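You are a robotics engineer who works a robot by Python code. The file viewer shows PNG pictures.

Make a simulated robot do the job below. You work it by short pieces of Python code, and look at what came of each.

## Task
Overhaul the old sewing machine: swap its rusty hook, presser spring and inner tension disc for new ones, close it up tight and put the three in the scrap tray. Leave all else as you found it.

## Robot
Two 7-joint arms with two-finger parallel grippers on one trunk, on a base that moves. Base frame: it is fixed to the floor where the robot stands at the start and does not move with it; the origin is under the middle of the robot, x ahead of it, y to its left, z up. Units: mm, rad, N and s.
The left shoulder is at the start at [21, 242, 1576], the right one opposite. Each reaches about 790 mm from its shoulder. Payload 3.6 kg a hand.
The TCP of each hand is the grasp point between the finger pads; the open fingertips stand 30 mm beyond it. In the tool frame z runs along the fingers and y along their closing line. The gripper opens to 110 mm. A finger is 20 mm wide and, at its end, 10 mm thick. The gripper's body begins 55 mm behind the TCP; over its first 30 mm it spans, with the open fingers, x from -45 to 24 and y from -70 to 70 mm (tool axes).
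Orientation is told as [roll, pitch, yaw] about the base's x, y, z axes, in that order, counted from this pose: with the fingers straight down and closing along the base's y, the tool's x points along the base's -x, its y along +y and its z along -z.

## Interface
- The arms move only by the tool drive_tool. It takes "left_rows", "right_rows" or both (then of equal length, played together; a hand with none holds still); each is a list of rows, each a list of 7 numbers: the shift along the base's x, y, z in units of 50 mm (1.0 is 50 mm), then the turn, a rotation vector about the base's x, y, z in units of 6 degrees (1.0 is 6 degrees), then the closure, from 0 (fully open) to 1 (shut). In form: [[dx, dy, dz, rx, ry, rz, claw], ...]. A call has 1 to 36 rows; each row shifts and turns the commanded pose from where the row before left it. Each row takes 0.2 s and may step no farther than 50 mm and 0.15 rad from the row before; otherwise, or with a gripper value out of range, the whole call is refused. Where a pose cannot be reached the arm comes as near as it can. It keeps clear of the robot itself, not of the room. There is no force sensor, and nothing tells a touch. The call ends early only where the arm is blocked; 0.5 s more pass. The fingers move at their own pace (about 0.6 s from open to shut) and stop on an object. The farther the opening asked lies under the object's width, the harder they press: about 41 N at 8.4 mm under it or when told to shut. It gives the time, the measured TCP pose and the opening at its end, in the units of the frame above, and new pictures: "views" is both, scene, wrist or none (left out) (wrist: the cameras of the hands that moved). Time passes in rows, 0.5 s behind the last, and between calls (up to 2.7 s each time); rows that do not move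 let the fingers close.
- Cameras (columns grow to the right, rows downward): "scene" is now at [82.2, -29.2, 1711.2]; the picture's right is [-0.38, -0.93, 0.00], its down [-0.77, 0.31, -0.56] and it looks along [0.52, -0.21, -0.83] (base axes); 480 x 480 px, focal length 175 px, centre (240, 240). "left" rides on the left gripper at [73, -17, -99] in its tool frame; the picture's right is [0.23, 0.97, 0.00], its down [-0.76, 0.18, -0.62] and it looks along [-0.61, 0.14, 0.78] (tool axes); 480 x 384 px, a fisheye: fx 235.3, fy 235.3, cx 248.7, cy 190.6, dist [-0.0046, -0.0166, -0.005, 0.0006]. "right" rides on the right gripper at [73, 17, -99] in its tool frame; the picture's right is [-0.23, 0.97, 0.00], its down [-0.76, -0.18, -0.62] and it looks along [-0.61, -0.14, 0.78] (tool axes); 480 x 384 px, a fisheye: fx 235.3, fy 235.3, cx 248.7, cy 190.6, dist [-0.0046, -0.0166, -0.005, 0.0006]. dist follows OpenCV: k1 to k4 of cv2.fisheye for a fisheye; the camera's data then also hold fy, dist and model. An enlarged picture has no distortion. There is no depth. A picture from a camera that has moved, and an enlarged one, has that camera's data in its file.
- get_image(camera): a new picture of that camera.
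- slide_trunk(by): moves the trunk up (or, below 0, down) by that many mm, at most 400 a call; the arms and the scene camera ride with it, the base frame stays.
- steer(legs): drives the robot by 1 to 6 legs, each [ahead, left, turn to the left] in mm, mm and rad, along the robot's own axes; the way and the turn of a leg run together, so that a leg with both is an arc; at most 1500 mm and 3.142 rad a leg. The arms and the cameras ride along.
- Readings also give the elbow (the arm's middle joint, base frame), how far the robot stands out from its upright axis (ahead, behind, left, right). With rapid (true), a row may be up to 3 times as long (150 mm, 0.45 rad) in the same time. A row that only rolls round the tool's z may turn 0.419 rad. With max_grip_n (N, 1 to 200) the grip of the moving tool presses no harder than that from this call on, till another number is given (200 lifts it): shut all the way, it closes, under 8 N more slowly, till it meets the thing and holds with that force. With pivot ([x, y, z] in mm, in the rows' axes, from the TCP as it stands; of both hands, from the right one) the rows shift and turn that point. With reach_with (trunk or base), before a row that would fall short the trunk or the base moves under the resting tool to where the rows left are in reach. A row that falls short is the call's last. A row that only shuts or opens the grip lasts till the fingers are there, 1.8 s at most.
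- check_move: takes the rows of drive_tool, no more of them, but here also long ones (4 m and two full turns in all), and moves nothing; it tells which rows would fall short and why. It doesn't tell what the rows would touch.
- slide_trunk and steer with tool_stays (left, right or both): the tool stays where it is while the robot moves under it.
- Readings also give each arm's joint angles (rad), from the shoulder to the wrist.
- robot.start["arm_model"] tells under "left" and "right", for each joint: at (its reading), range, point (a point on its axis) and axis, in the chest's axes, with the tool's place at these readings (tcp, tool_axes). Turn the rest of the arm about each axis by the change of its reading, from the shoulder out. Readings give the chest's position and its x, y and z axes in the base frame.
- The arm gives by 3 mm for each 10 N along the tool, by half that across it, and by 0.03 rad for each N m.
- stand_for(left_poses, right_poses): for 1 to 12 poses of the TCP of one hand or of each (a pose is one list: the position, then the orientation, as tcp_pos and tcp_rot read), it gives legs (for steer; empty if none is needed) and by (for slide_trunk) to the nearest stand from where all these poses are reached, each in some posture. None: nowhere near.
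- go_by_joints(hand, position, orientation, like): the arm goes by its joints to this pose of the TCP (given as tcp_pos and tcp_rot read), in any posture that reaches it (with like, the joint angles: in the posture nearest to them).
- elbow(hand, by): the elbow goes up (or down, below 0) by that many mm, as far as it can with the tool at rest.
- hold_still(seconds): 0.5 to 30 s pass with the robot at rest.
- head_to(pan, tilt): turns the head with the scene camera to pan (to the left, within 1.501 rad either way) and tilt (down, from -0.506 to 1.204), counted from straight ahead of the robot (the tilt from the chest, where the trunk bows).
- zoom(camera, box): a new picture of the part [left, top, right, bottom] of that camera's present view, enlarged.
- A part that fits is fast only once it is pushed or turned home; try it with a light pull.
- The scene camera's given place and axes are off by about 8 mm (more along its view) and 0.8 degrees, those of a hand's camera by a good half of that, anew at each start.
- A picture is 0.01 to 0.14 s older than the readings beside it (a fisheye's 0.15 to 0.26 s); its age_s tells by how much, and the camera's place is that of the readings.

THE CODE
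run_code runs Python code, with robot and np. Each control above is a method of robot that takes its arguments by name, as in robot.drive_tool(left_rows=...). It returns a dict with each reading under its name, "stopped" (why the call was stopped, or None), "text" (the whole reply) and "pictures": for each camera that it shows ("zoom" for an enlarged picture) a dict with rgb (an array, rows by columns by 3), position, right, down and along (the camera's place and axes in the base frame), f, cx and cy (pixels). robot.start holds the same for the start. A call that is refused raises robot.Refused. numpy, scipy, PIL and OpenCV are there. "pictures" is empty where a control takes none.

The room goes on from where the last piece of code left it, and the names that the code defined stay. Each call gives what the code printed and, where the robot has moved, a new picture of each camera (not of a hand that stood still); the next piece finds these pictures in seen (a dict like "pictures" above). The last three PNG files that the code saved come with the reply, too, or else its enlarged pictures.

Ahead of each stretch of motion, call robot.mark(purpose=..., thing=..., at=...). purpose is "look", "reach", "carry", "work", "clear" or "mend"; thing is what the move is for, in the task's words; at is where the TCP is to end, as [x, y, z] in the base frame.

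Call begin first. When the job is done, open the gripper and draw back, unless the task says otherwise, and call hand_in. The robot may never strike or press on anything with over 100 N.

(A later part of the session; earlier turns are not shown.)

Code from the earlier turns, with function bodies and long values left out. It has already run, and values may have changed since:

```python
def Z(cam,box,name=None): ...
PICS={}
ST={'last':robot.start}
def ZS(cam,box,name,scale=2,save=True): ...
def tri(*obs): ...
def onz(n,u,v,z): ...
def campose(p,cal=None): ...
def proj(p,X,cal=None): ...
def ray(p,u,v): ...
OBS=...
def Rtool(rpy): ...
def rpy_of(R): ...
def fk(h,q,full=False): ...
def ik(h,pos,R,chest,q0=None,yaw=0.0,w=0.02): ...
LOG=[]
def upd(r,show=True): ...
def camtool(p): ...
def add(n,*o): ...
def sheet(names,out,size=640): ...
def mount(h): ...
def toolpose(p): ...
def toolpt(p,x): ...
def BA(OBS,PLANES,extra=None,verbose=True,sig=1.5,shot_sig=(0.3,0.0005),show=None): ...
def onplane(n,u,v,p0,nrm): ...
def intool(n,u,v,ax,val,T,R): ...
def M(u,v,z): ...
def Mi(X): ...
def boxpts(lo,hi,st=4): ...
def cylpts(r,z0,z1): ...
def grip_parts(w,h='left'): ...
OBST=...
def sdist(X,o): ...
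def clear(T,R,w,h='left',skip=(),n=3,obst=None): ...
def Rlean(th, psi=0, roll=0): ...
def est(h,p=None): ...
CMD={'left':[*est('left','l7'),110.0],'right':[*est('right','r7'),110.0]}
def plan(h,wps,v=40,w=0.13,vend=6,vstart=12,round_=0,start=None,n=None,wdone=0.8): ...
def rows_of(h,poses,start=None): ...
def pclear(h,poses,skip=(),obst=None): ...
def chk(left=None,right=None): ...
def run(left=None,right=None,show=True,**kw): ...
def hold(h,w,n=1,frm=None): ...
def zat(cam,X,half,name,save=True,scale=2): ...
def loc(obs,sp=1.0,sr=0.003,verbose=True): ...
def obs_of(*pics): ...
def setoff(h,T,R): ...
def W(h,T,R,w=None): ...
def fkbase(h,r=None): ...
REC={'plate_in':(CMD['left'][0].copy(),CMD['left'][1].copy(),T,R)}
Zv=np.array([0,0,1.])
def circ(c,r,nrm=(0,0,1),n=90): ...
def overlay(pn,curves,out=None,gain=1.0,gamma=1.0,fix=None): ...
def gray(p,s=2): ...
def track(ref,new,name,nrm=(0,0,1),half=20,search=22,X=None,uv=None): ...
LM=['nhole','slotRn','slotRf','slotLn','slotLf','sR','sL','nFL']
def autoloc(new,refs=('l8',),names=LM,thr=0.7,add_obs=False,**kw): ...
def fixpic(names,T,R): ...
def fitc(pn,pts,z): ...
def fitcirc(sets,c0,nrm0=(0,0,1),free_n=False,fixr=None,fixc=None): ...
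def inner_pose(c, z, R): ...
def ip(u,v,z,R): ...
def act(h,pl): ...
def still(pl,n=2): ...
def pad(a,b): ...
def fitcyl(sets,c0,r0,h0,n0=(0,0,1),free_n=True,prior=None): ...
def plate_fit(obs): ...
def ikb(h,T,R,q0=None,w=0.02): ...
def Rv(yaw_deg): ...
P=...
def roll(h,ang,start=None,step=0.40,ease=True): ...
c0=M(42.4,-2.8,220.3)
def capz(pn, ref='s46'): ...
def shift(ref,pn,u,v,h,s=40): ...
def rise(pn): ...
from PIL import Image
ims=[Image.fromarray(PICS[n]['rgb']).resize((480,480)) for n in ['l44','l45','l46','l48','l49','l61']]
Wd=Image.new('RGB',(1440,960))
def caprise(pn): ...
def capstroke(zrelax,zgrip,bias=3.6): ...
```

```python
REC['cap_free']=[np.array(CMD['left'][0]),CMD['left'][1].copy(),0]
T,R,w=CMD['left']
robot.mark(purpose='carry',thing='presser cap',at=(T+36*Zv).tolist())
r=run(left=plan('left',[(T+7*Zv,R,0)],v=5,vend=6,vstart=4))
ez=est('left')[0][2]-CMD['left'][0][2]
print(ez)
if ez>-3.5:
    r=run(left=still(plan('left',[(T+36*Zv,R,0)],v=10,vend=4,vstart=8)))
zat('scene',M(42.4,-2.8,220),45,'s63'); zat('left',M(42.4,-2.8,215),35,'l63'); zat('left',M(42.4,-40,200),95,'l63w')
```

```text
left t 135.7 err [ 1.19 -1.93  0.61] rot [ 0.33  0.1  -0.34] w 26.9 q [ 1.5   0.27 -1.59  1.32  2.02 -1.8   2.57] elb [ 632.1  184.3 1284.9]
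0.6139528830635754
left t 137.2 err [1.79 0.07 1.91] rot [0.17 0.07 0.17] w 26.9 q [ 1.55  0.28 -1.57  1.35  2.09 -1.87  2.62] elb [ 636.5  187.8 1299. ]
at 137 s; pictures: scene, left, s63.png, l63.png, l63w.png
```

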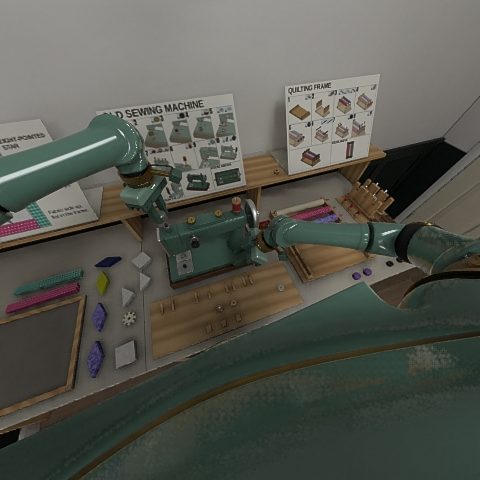

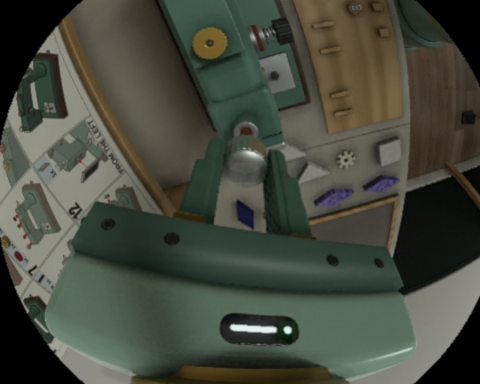

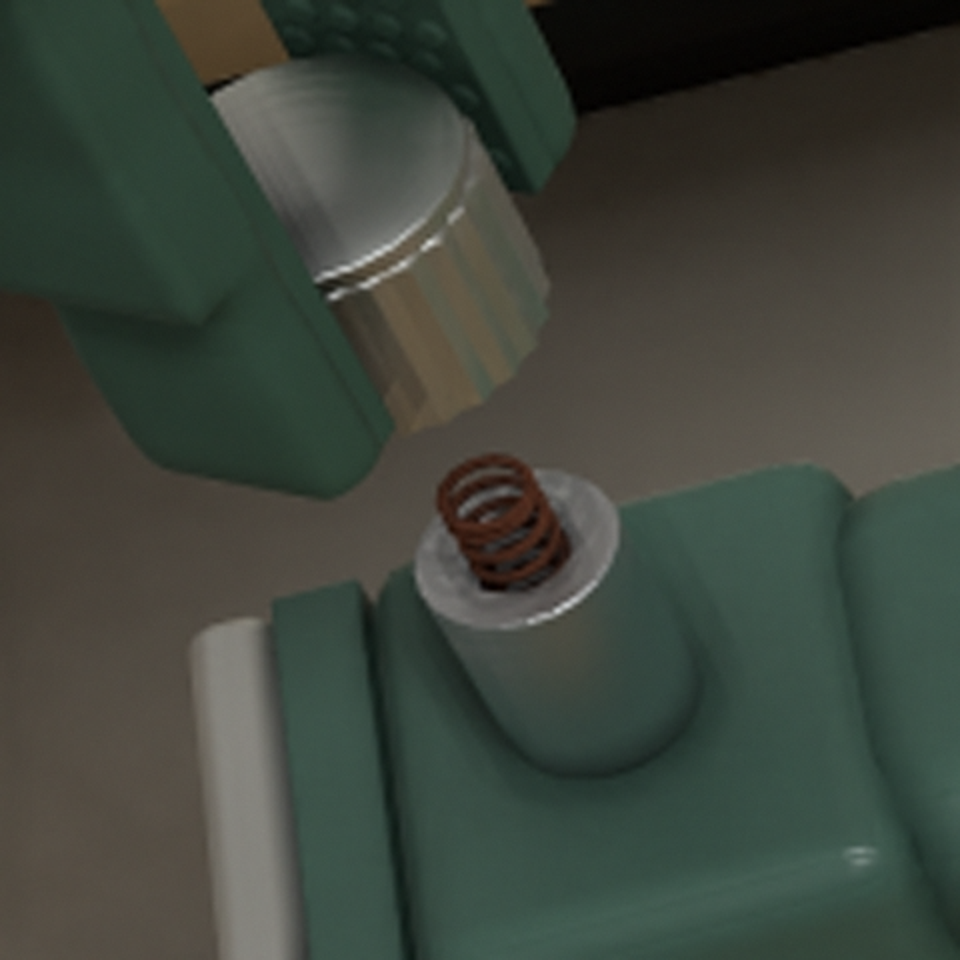

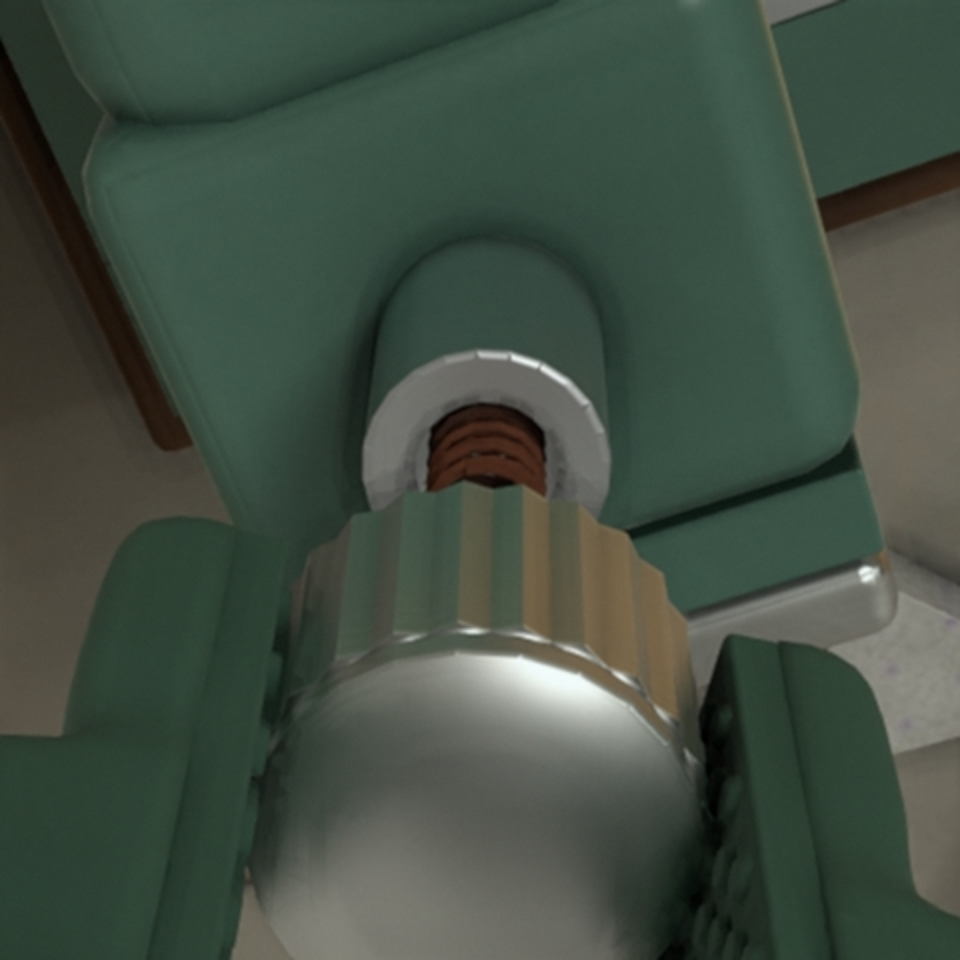

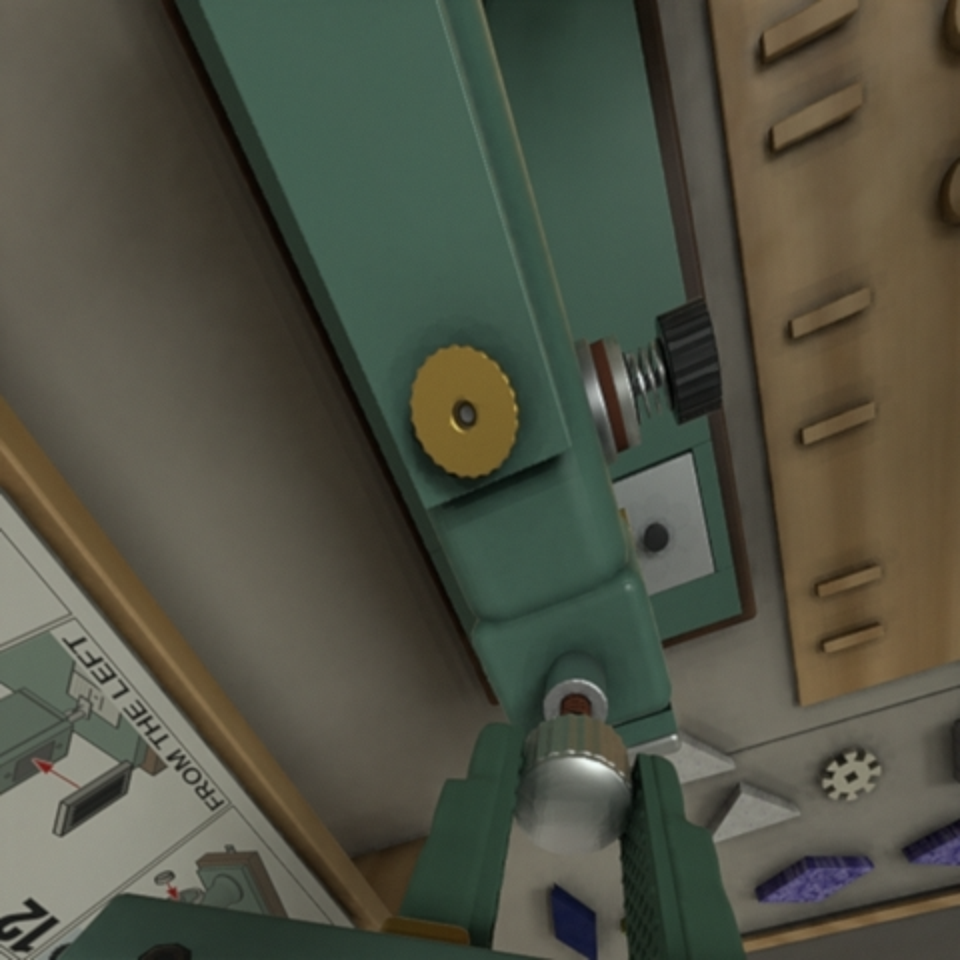

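```python
for n in ['nut1','nut2','cvBL','cvFL','stB','stF','tnut','sprtop','spring_hole','hold','disc']:
    print(n,[(o[0],round(o[1]),round(o[2])) for o in OBS[n]])
print(LM)
Tl,Rl=autoloc(['l63w'],refs=('l46w','l44w','l43w','l8'),names=['nut1','cvBL','cvFL','sL','sR','bNL','bFL','rail6','rail7','bedNL'])
fixpic(['l63','l63w'],Tl,Rl)
overlay('l63c',[circ(M(42.4,-2.8,210),10),circ(M(42.4,-2.8,210),5.3),circ(M(42.4,-2.8,190),10)])
overlay('s63',[circ(M(42.4,-2.8,210),10),circ(M(42.4,-2.8,218),5),circ(M(42.4,-2.8,190),10)])
```

```text
nut1 [('m1', 557, 177), ('l4', 87, 771), ('s4', 443, 175), ('r4', 587, 911), ('s7', 320, 68), ('l43w', 551, 486), ('l46w', 461, 419)]
nut2 [('m1', 893, 94), ('s4', 781, 76), ('r4', 425, 931)]
cvBL [('m1', 491, 170), ('s4', 381, 148), ('s7', 256, 55), ('l4', 180, 850), ('l43w', 412, 467), ('l46w', 424, 531)]
cvFL [('m1', 530, 276), ('s4', 414, 272), ('s7', 286, 183), ('l4', 200, 660), ('l43w', 543, 603), ('l46w', 597, 456)]
stB [('l43', 28, 437), ('scap', 217, 513), ('s43', 290, 597), ('l4', 657, 940), ('m1', 143, 282)]
stF [('l43', 487, 757), ('scap', 272, 932), ('l4', 730, 712), ('m1', 183, 432)]
tnut [('m1', 611, 512), ('l4', 256, 322), ('s4', 499, 498), ('s7', 383, 429), ('s8', 679, 291)]
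sprtop [('t2', 429, 375), ('l2', 65, 356), ('l1', 812, 578), ('l5', 670, 263), ('s5', 880, 232), ('l10s', 546, 708), ('l10b', 597, 859), ('l43w', 692, 712)]
spring_hole [('l10s', 632, 537), ('t2', 434, 416)]
hold [('t2', 621, 354), ('l1', 714, 535), ('l5', 502, 205), ('r5', 568, 412), ('r4', 348, 495), ('r7', 807, 386), ('l10b', 402, 747), ('l43w', 769, 627)]
disc [('t3', 561, 832), ('l1', 290, 412), ('r1', 183, 558), ('r5', 120, 505), ('r4', 86, 549), ('r7', 66, 550), ('rdisc', 454, 363)]
['nhole', 'slotRn', 'slotRf', 'slotLn', 'slotLf', 'sR', 'sL', 'nFL']
[('l63w', 'nut1', 463, 415), ('l63w', 'cvFL', 569, 447), ('l63w', 'bFL', 801, 707), ('l63w', 'bedNL', 744, 616)]
loc left vs cmd [ 1.04 -0.63 -0.53] [0.19 0.06 0.19] res [0.7 0.3 1.2 2.8] sd [0.33 0.24 1.4 ]
at 137 s; pictures: l63c_o.png, s63_o.png
```

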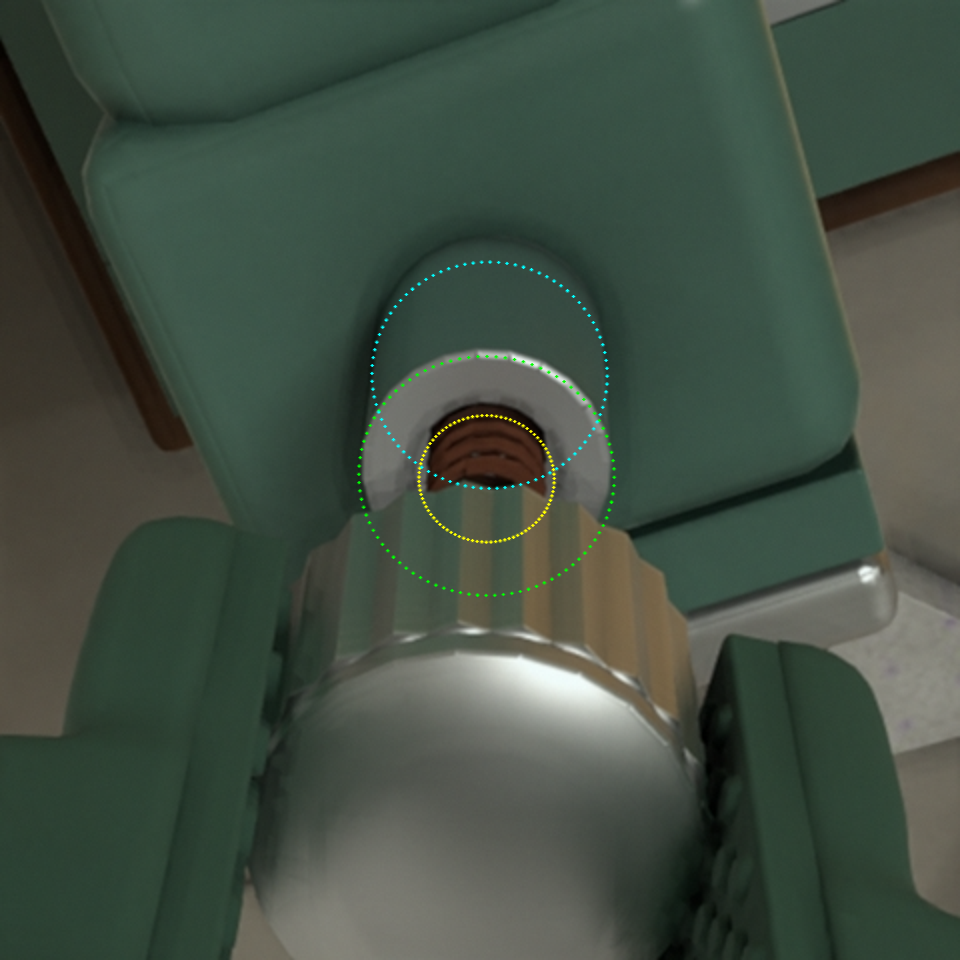

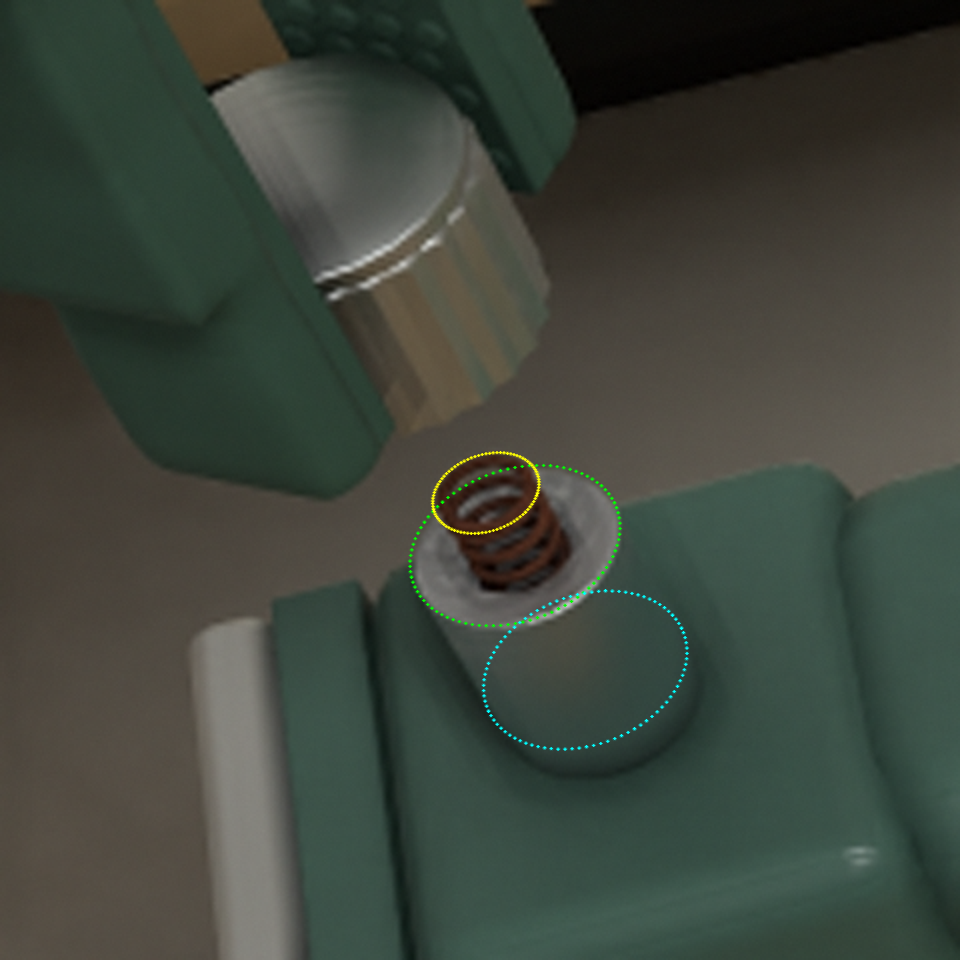

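```python
x,rms=fitcirc([('l63c',[(363,470),(375,412),(420,370),(487,350),(555,368),(598,412),(611,470)],0,None),('s63',[(415,570),(440,620),(490,630),(560,613),(608,570),(620,520),(595,480),(550,468)],0,None)],M(42.4,-2.8,209.5),fixr={0:9.7,1:9.7})
print(Mi(x[:3]),x[6:],rms)
BOSS=x[:3].copy()
OBST['head']=('b',[12,-31,81],[75,35,188]); OBST['cap']=('cz',42.5,-3.0,186,218,10)
setoff('left',Tl,Rl)
plL=plan('left',[(M(30,215,285),CMD['left'][1],0)],v=40)
Rg=Rv(70)
plR=plan('right',[W('right',M(-75,-190,250),Rlean(15,70),30),W('right',M(-20,-90,300),Rg,24),W('right',M(42.4,-2.8,272),Rg,22)],v=42,round_=25)
print(len(plL),len(plR))
print(pclear('right',act('right',plR)),pclear('left',act('left',plL)))
print(chk(*pad(plL,plR)))
print(ikb('right',M(42.4,-2.8,240),Rg)); print(ST['last']['right_joint angles'])
for ps in (0,30,60,90):
    print(ps,ikb('right',M(60,-392,0),Rv(ps)),clear(M(60,-392,-2),Rv(ps),20,'right'))
    print('   ',ikb('right',M(-184.5,-85.2,0),Rv(ps)))
print([ (j['range']) for j in robot.start['arm_model']['right']['joints']] if 'joints' in robot.start['arm_model']['right'] else robot.start['arm_model']['right'])
```

```text
[ 42.22  -3.03 209.58] [ 9.95 10.  ] 1.8578986635888703
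9 13
(24.0, 'tips', 'cap', 12) (28.9, 'tips', 'cap', 0)
every row is in reach
(array([ 1.35, -0.15, -1.33,  0.9 ,  1.83, -1.98,  0.48]), np.float64(0.0), np.float64(0.0), array([ 624.52, -280.64, 1247.25]))
[0.536, 0.871, -1.094, 1.927, 1.257, -0.848, -0.105]
0 (array([ 0.85,  0.52, -1.1 ,  0.85,  1.44, -1.39,  0.72]), np.float64(0.0), np.float64(0.0), array([ 542.88, -488.86, 1134.44])) [(15.1, 'hous', 'wheel'), (18.0, 'wrist', 'wheel'), (31.0, 'cam', 'wheel')]
    (array([ 0.19,  0.05, -0.9 ,  1.61,  0.82, -2.03,  1.64]), np.float64(0.0), np.float64(0.0), array([ 390.48, -348.97, 1015.05]))
30 (array([ 0.86,  0.53, -1.12,  0.85,  1.45, -1.38,  0.2 ]), np.float64(0.0), np.float64(0.0), array([ 543.62, -489.46, 1135.7 ])) [(10.6, 'hous', 'wheel'), (18.0, 'wrist', 'wheel'), (32.3, 'fing', 'rolls')]
    (array([ 0.43,  0.19, -1.22,  1.61,  1.03, -1.91,  1.34]), np.float64(0.0), np.float64(0.0), array([ 455.02, -386.39, 1036.66]))
60 (array([ 0.87,  0.53, -1.14,  0.85,  1.46, -1.37, -0.32]), np.float64(0.0), np.float64(0.0), array([ 544.27, -489.92, 1136.78])) [(18.0, 'wrist', 'wheel'), (21.8, 'hous', 'wheel'), (25.1, 'box', 'wheel')]
    (array([ 0.55,  0.22, -1.37,  1.61,  1.11, -1.82,  0.89]), np.float64(0.0), np.float64(0.0), array([ 484.02, -395.26, 1052.33]))
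90 (array([ 0.87,  0.53, -1.15,  0.85,  1.47, -1.37, -0.84]), np.float64(0.0), np.float64(0.0), array([ 544.85, -490.29, 1137.72])) [(18.0, 'wrist', 'wheel'), (26.9, 'box', 'wheel'), (46.0, 'hous', 'wheel')]
    (array([ 0.64,  0.23, -1.48,  1.61,  1.15, -1.76,  0.41]), np.float64(0.0), np.float64(0.0), array([ 503.51, -398.44, 1064.91]))
{'at': [0.07487, 0.38746, -0.011, 1.80694, 1.2891, -2.3637, 0.98716], 'range': [[-1.15192, 2.96706], [-0.40143, 2.56563], [-2.56563, 2.56563], [0.03491, 2.51327], [-2.86234, 2.86234], [-2.86234, 2.86234], [-3.00197, 3.00197]], 'point': [[19.5, -173.5, 0.3], [19.5, -241.5, 0.3], [26.0, -276.9, -86.1], [70.3, -359.1, -285.7], [166.9, -360.7, -285.1], [353.7, -341.5, -229.3], [353.7, -341.5, -284.3]], 'axis': [[0.0, -1.0, 0.0001], [-0.9972, 0.0, -0.075], [0.0695, -0.3779, -0.9232], [-0.0174, -0.9258, 0.3777], [0.9535, 0.0983, 0.2849], [0.723, -0.4774, -0.4994], [0.001, -0.0001, -1.0]], 'slides': [False, False, False, False, False, False, False], 'tcp': [353.9, -341.5, -419.3], 'tool_axes': [[-1.0, 0.0002, -0.001], [0.0002, 1.0, -0.0001], [0.001, -0.0001, -1.0]]}
at 137 s; pictures: scene
```

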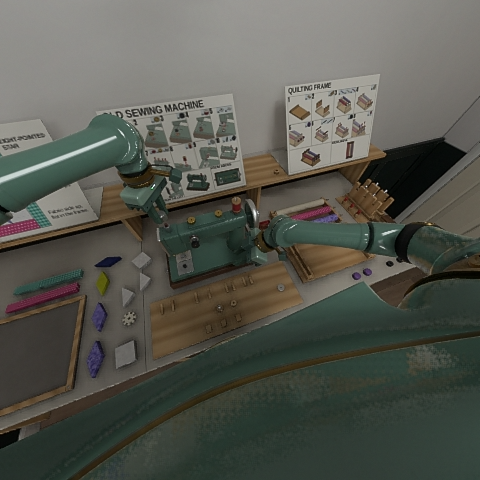

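```python
robot.mark(purpose='reach',thing='rusty presser spring',at=M(42.4,-2.8,240).tolist())
a,b=pad(plL,still(plR))
r=run(left=a,right=b)
zat('right',M(42.3,-2.9,215),35,'r64'); zat('right',M(42.4,-40,200),95,'r64w'); zat('scene',M(42.4,-2.8,225),45,'s64')
```

```text
left t 140.3 err [1.06 0.14 1.52] rot [0.17 0.07 0.17] w 26.9 q [ 1.53  0.81 -1.52  1.53  2.1  -1.89  2.29] elb [ 559.7  330.9 1302.2]
right t 140.3 err [ 1.    2.28 -1.98] rot [-0.04 -0.11  0.12] w 22.3 q [ 1.44 -0.13 -1.38  0.93  1.95 -2.    0.53] elb [ 630.  -284.9 1271.8]
at 140 s; pictures: scene, right, left, r64.png, r64w.png, s64.png
```

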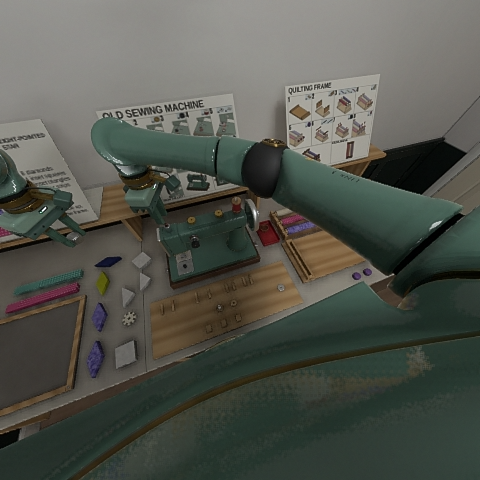

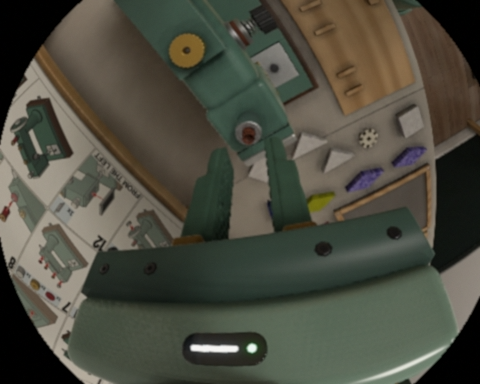

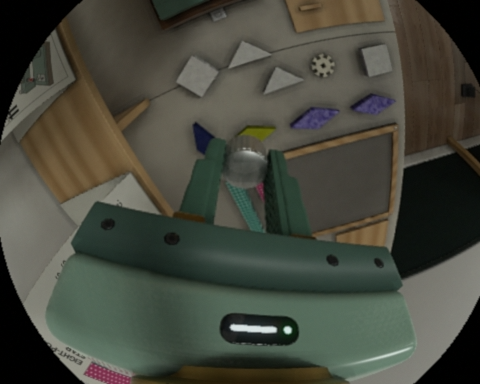

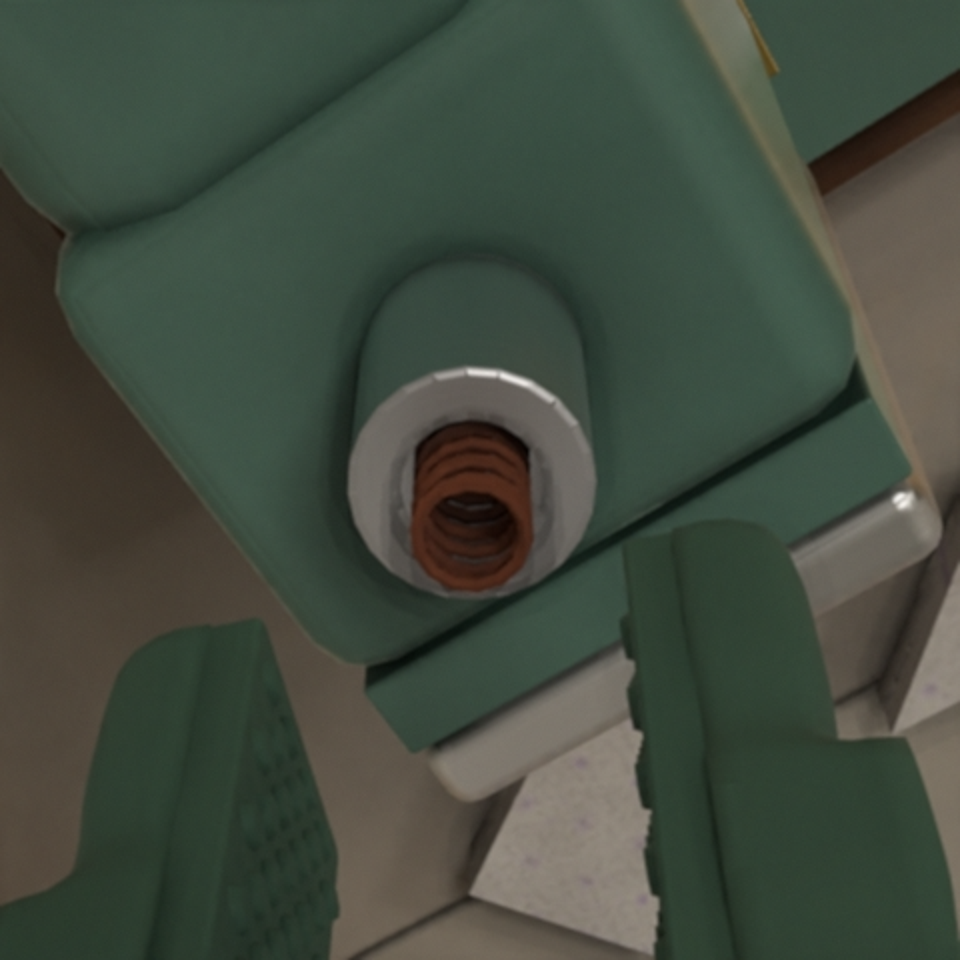

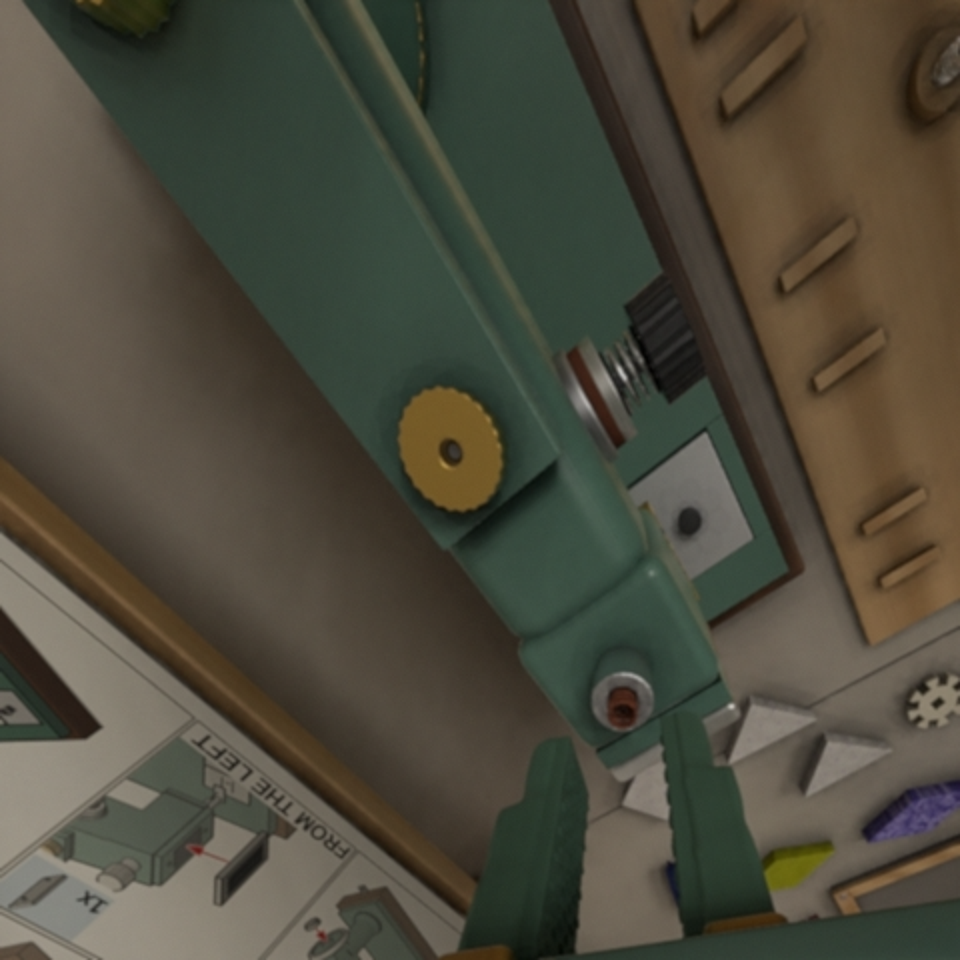

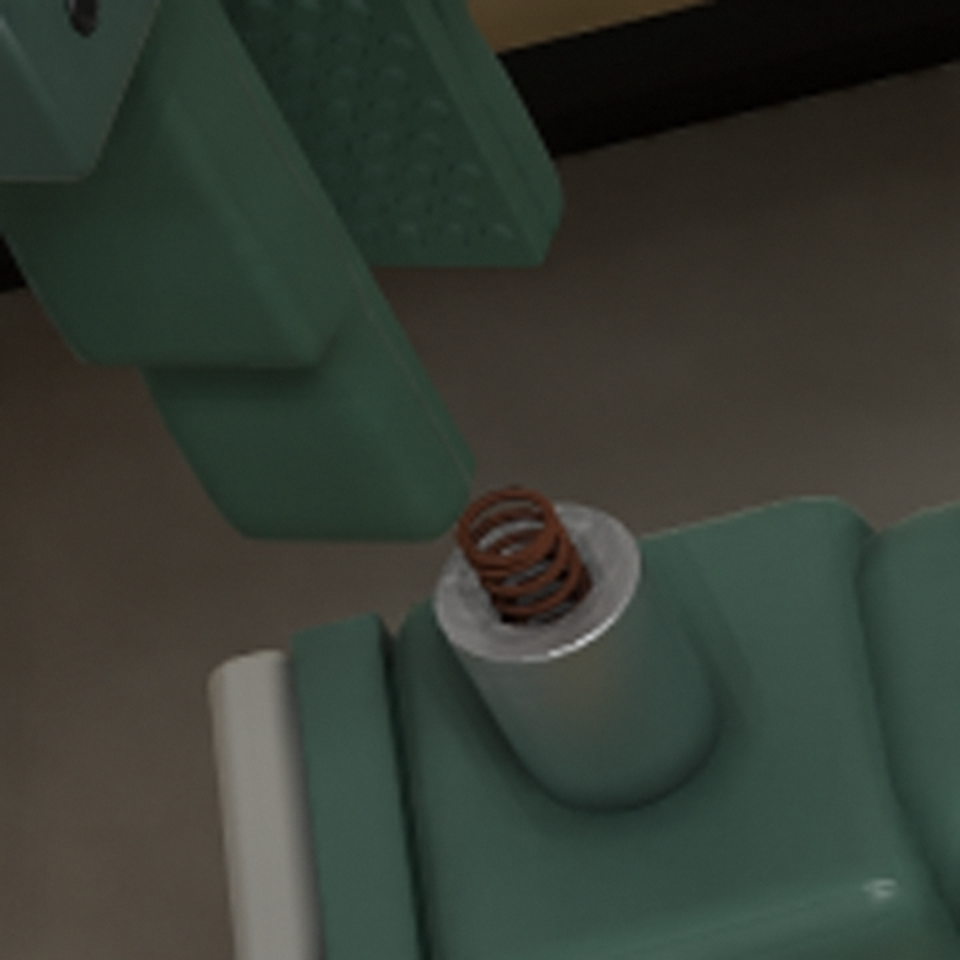

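```python
P['boss']=BOSS.copy()
Tr,Rr_=loc([('r64w','nut1',451,451),('r64w','cvFL',557,461),('r64w','cvBL',448,550),('r64w','bFL',871,645),('r64','boss',472,482.5)],sp=2,sr=0.0015)
fixpic(['r64','r64w'],Tr,Rr_)
print(Mi(Tr))
x,rms=fitcirc([('r64c',[(348,480),(365,420),(410,380),(472,367),(535,382),(582,425),(596,480),(580,545),(535,585),(400,580),(362,535)],0,None),('r64c',[(412,530),(430,572),(472,590),(515,572),(531,530),(472,478)],None,4.7)],BOSS,fixr={0:10,1:8},fixc=lambda c:[(c[2]-BOSS[2])*3])
print(Mi(x[:3]),x[6:],rms)
Tg=np.array([[10,y,30] for y in (-11.9,11.9)]+[[-10,y,30] for y in (-11.9,11.9)],float)
overlay('r64c',[circ(BOSS,10),circ(BOSS+8*Zv,4.7),Tr+Tg@Rr_.T])
overlay('s64',[circ(BOSS,10),circ(BOSS+8*Zv,4.7),Tr+Tg@Rr_.T])
```

```text
loc right vs cmd [-0.05  1.85 -0.98] [ 0.01 -0.12  0.06] res [3.5 5.4 2.5 1.  0.2] sd [0.24 0.25 0.67]
[ 42.33  -2.46 273.52]
[ 42.47  -2.57 209.37] [10.    8.32] 1.0185449427353386
at 140 s; pictures: r64c_o.png, s64_o.png
```

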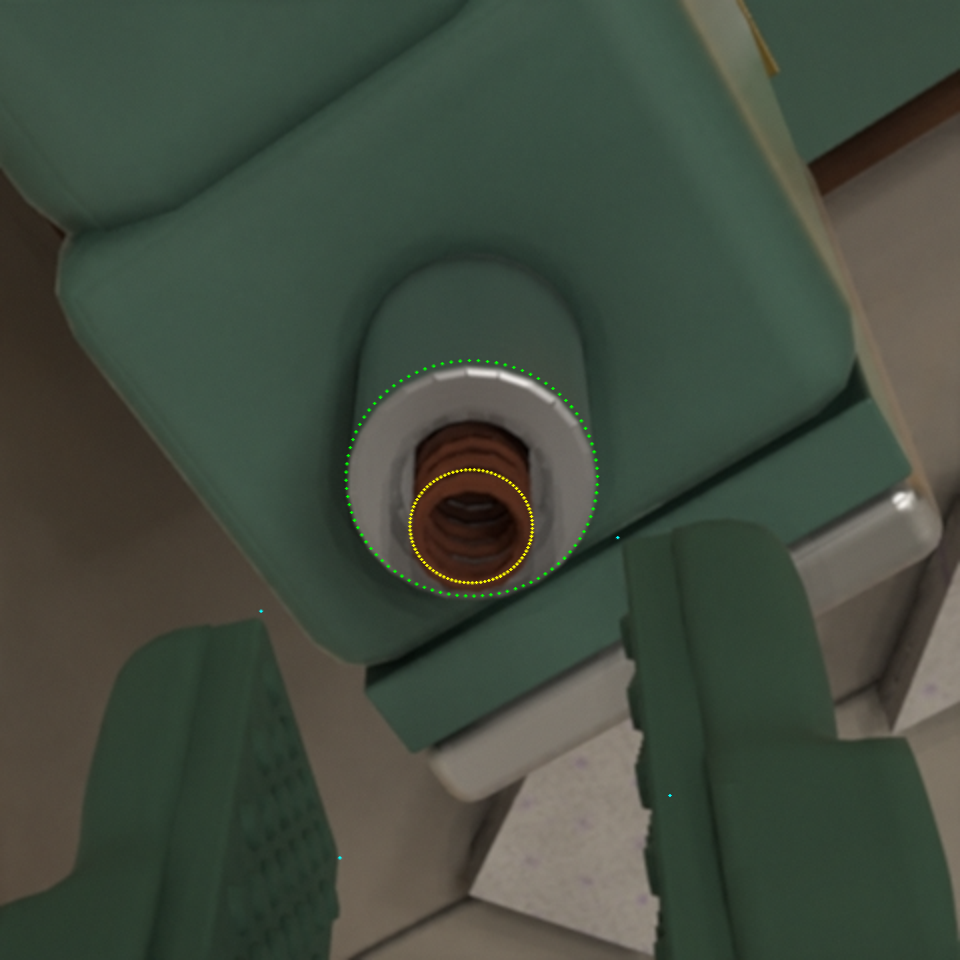

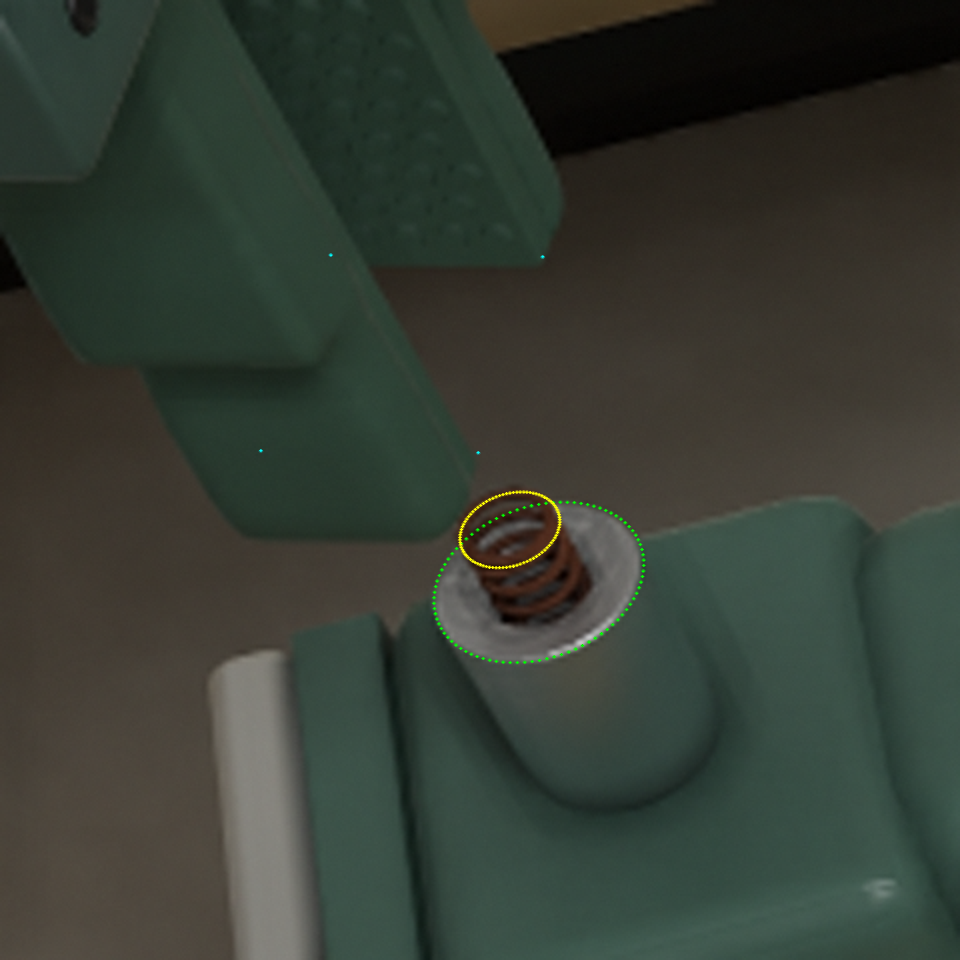

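```python
BOSS=M(42.4,-2.8,209.5); P['boss']=BOSS.copy()
setoff('right',M(42.35,-2.55,272.4),Rr_)
robot.mark(purpose='reach',thing='rusty presser spring',at=(BOSS+31*Zv).tolist())
pl=plan('right',[W('right',BOSS+31.0*Zv,Rg,18)],v=12,vend=3)
pl+= [(pl[-1][0],pl[-1][1],18),(pl[-1][0],pl[-1][1],3.0)]
r=run(right=still(pl,1))
zat('right',M(42.3,-2.9,212),28,'r65'); zat('scene',M(42.4,-2.8,220),40,'s65')
```

```text
right t 142.4 err [-0.74  1.54 -3.49] rot [-0.    0.    0.12] w 18.1 q [ 1.38 -0.14 -1.39  0.9   1.88 -1.94  0.48] elb [ 628.2 -282.6 1254.3]
at 142 s; pictures: scene, right, r65.png, s65.png
```

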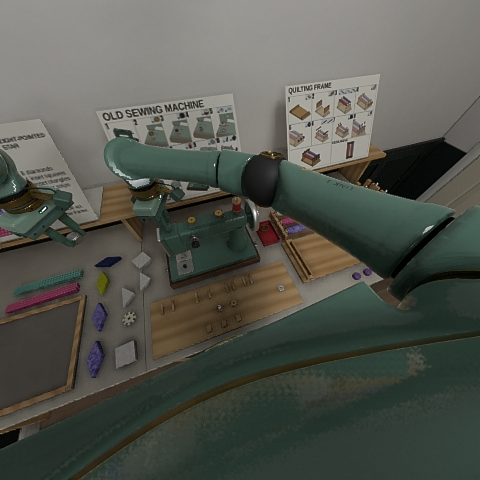

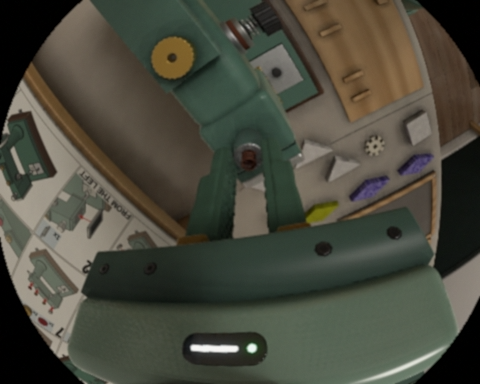

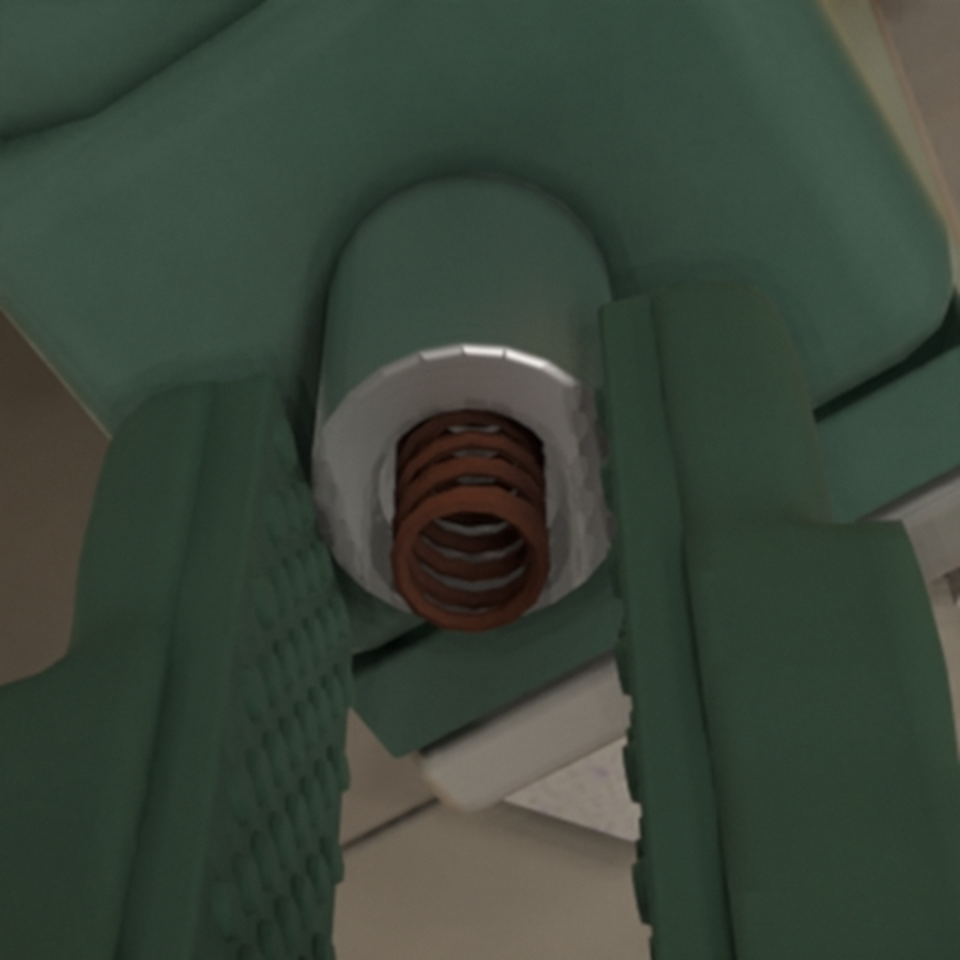

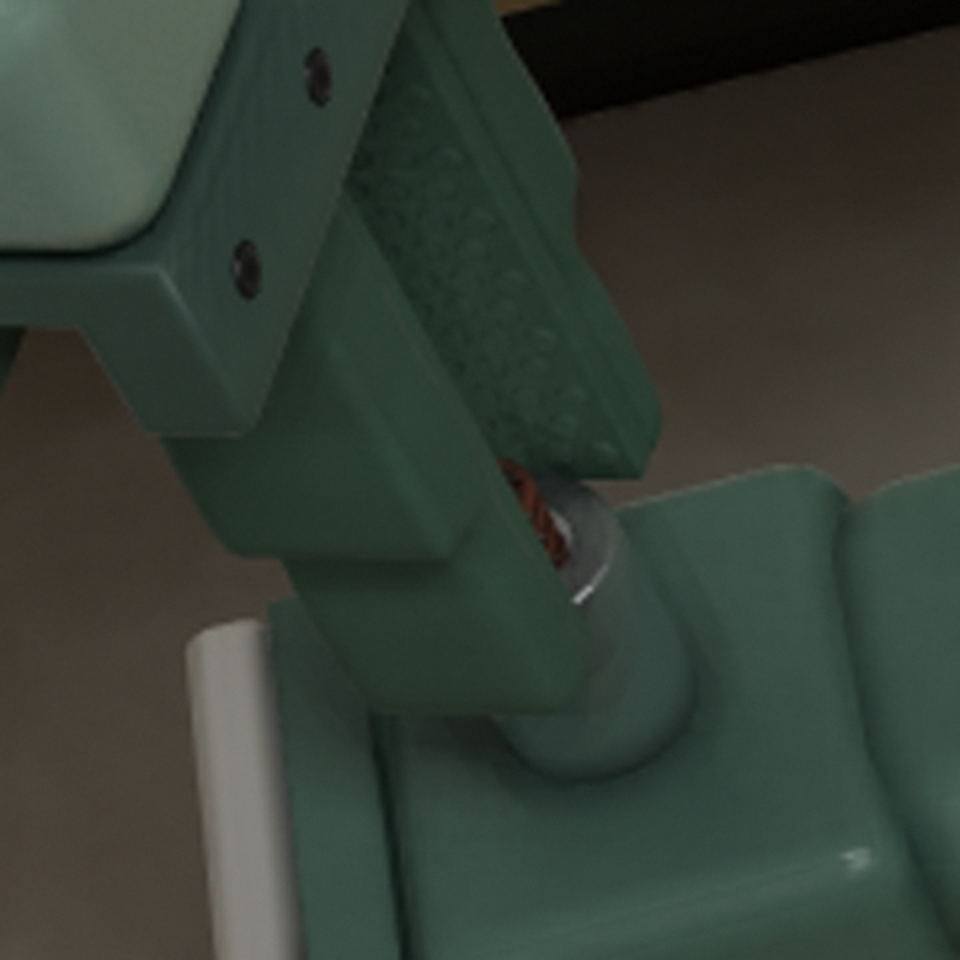

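```python
zat('right',M(42.4,-40,200),95,'r65w')
print(ST['last']['text'])
Tr,Rr_=est('right',PICS['r65']); print(Mi(Tr))
fixpic(['r65'],Tr,Rr_)
x,rms=fitcirc([('r65c',[(313,465),(330,412),(385,365),(470,345),(545,365),(585,390),(340,560),(395,605),(560,598),(600,560)],0,10)],BOSS)
print('boss in tool',Rr_.T@(x[:3]-Tr),rms)
x2,rms=fitcirc([('r65c',[(392,555),(410,510),(470,486),(530,510),(550,555),(530,605),(470,631),(410,605)],0,4.7)],BOSS+8*Zv)
print('spring top in tool',Rr_.T@(x2[:3]-Tr),rms)
Tg=np.array([[10,y,30] for y in (-9.85,9.85)]+[[-10,y,30] for y in (-9.85,9.85)],float)
overlay('s65',[circ(BOSS,10),circ(BOSS+8*Zv,4.7),Tr+Tg@Rr_.T],gamma=0.7)
```

```text
clock: 142.4
left_tcp_pos: [800.8, 167.5, 1105.6]
left_tcp_rot: [0.0, -0.006, 0.962]
left_width: 26.9
left_joint angles: [1.532, 0.808, -1.52, 1.532, 2.105, -1.887, 2.285]
left_elbow: [563.8, 334.2, 1300.1]
right_tcp_pos: [800.5, -51.5, 1058.4]
right_tcp_rot: [0.002, 0.001, 1.173]
right_width: 18.1
right_joint angles: [1.379, -0.138, -1.388, 0.904, 1.878, -1.936, 0.48]
right_elbow: [628.2, -282.6, 1254.3]
right joints allow a turn about the tool's z of: [2.618, -3.491]
trunk travel left (down, up): [-439.0, 324.0]
robot x, y, heading: [290.3, -115.0, 0.007]
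stands out: [573.0, 328.0, 515.0, 301.0]
chest position: [309.8, -113.4, 1323.2]
chest axes: [[0.9985, 0.0047, -0.0537], [-0.0047, 1.0, -0.0005], [0.0537, 0.0007, 0.9986]]
head pan, tilt: [-0.387, 0.979]
[ 42.31  -3.13 239.43]
boss in tool [-2.71 -0.58 33.45] 1.2383632574584125
spring top in tool [ 1.14  0.43 18.76] 1.6118359630572616
at 142 s; pictures: r65w.png, s65_o.png
```

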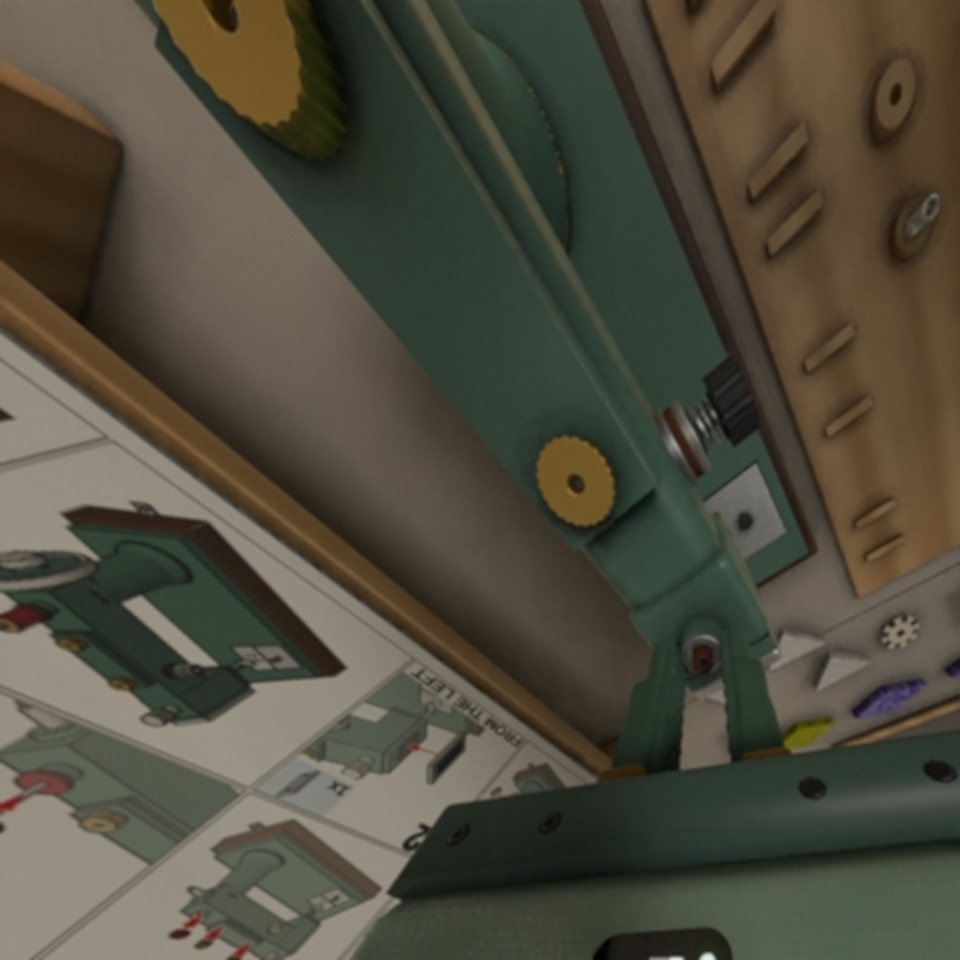

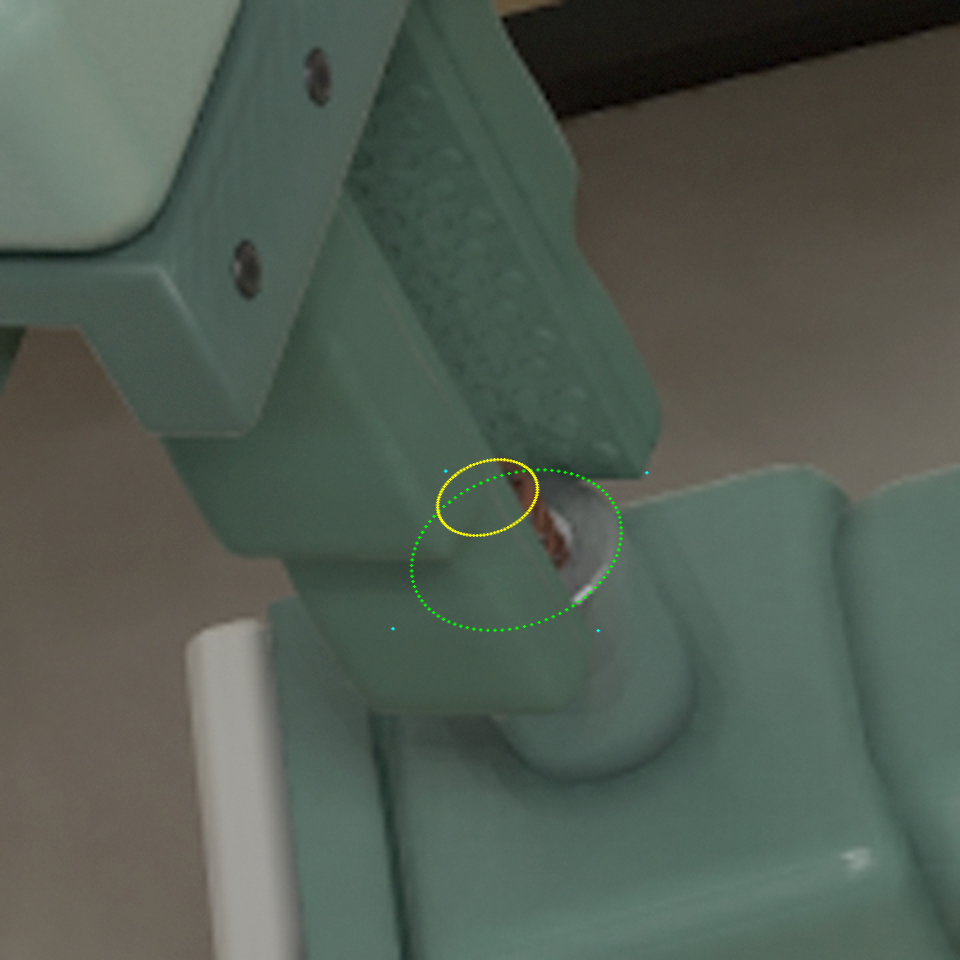

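```python
T,R,w=CMD['right']
robot.mark(purpose='mend',thing='rusty presser spring',at=(BOSS+31.5*Zv).tolist())
pl=[(T,R,21.5),(T+2.2*Zv,R,21.5),(T+2.21*Zv,R,21.5),(T+2.21*Zv,R,3.0)]
r=run(right=still(pl,1))
ZS('right',PICS['r65']['box'],'r66'); ZS('scene',PICS['s65']['box'],'s66')
```

```text
right t 144.3 err [ 0.96  1.54 -0.51] rot [-0.02 -0.05  0.12] w 8.1 q [ 1.39 -0.14 -1.38  0.9   1.89 -1.94  0.48] elb [ 626.  -283.1 1254.5]
at 144 s; pictures: scene, right, r66.png, s66.png
```

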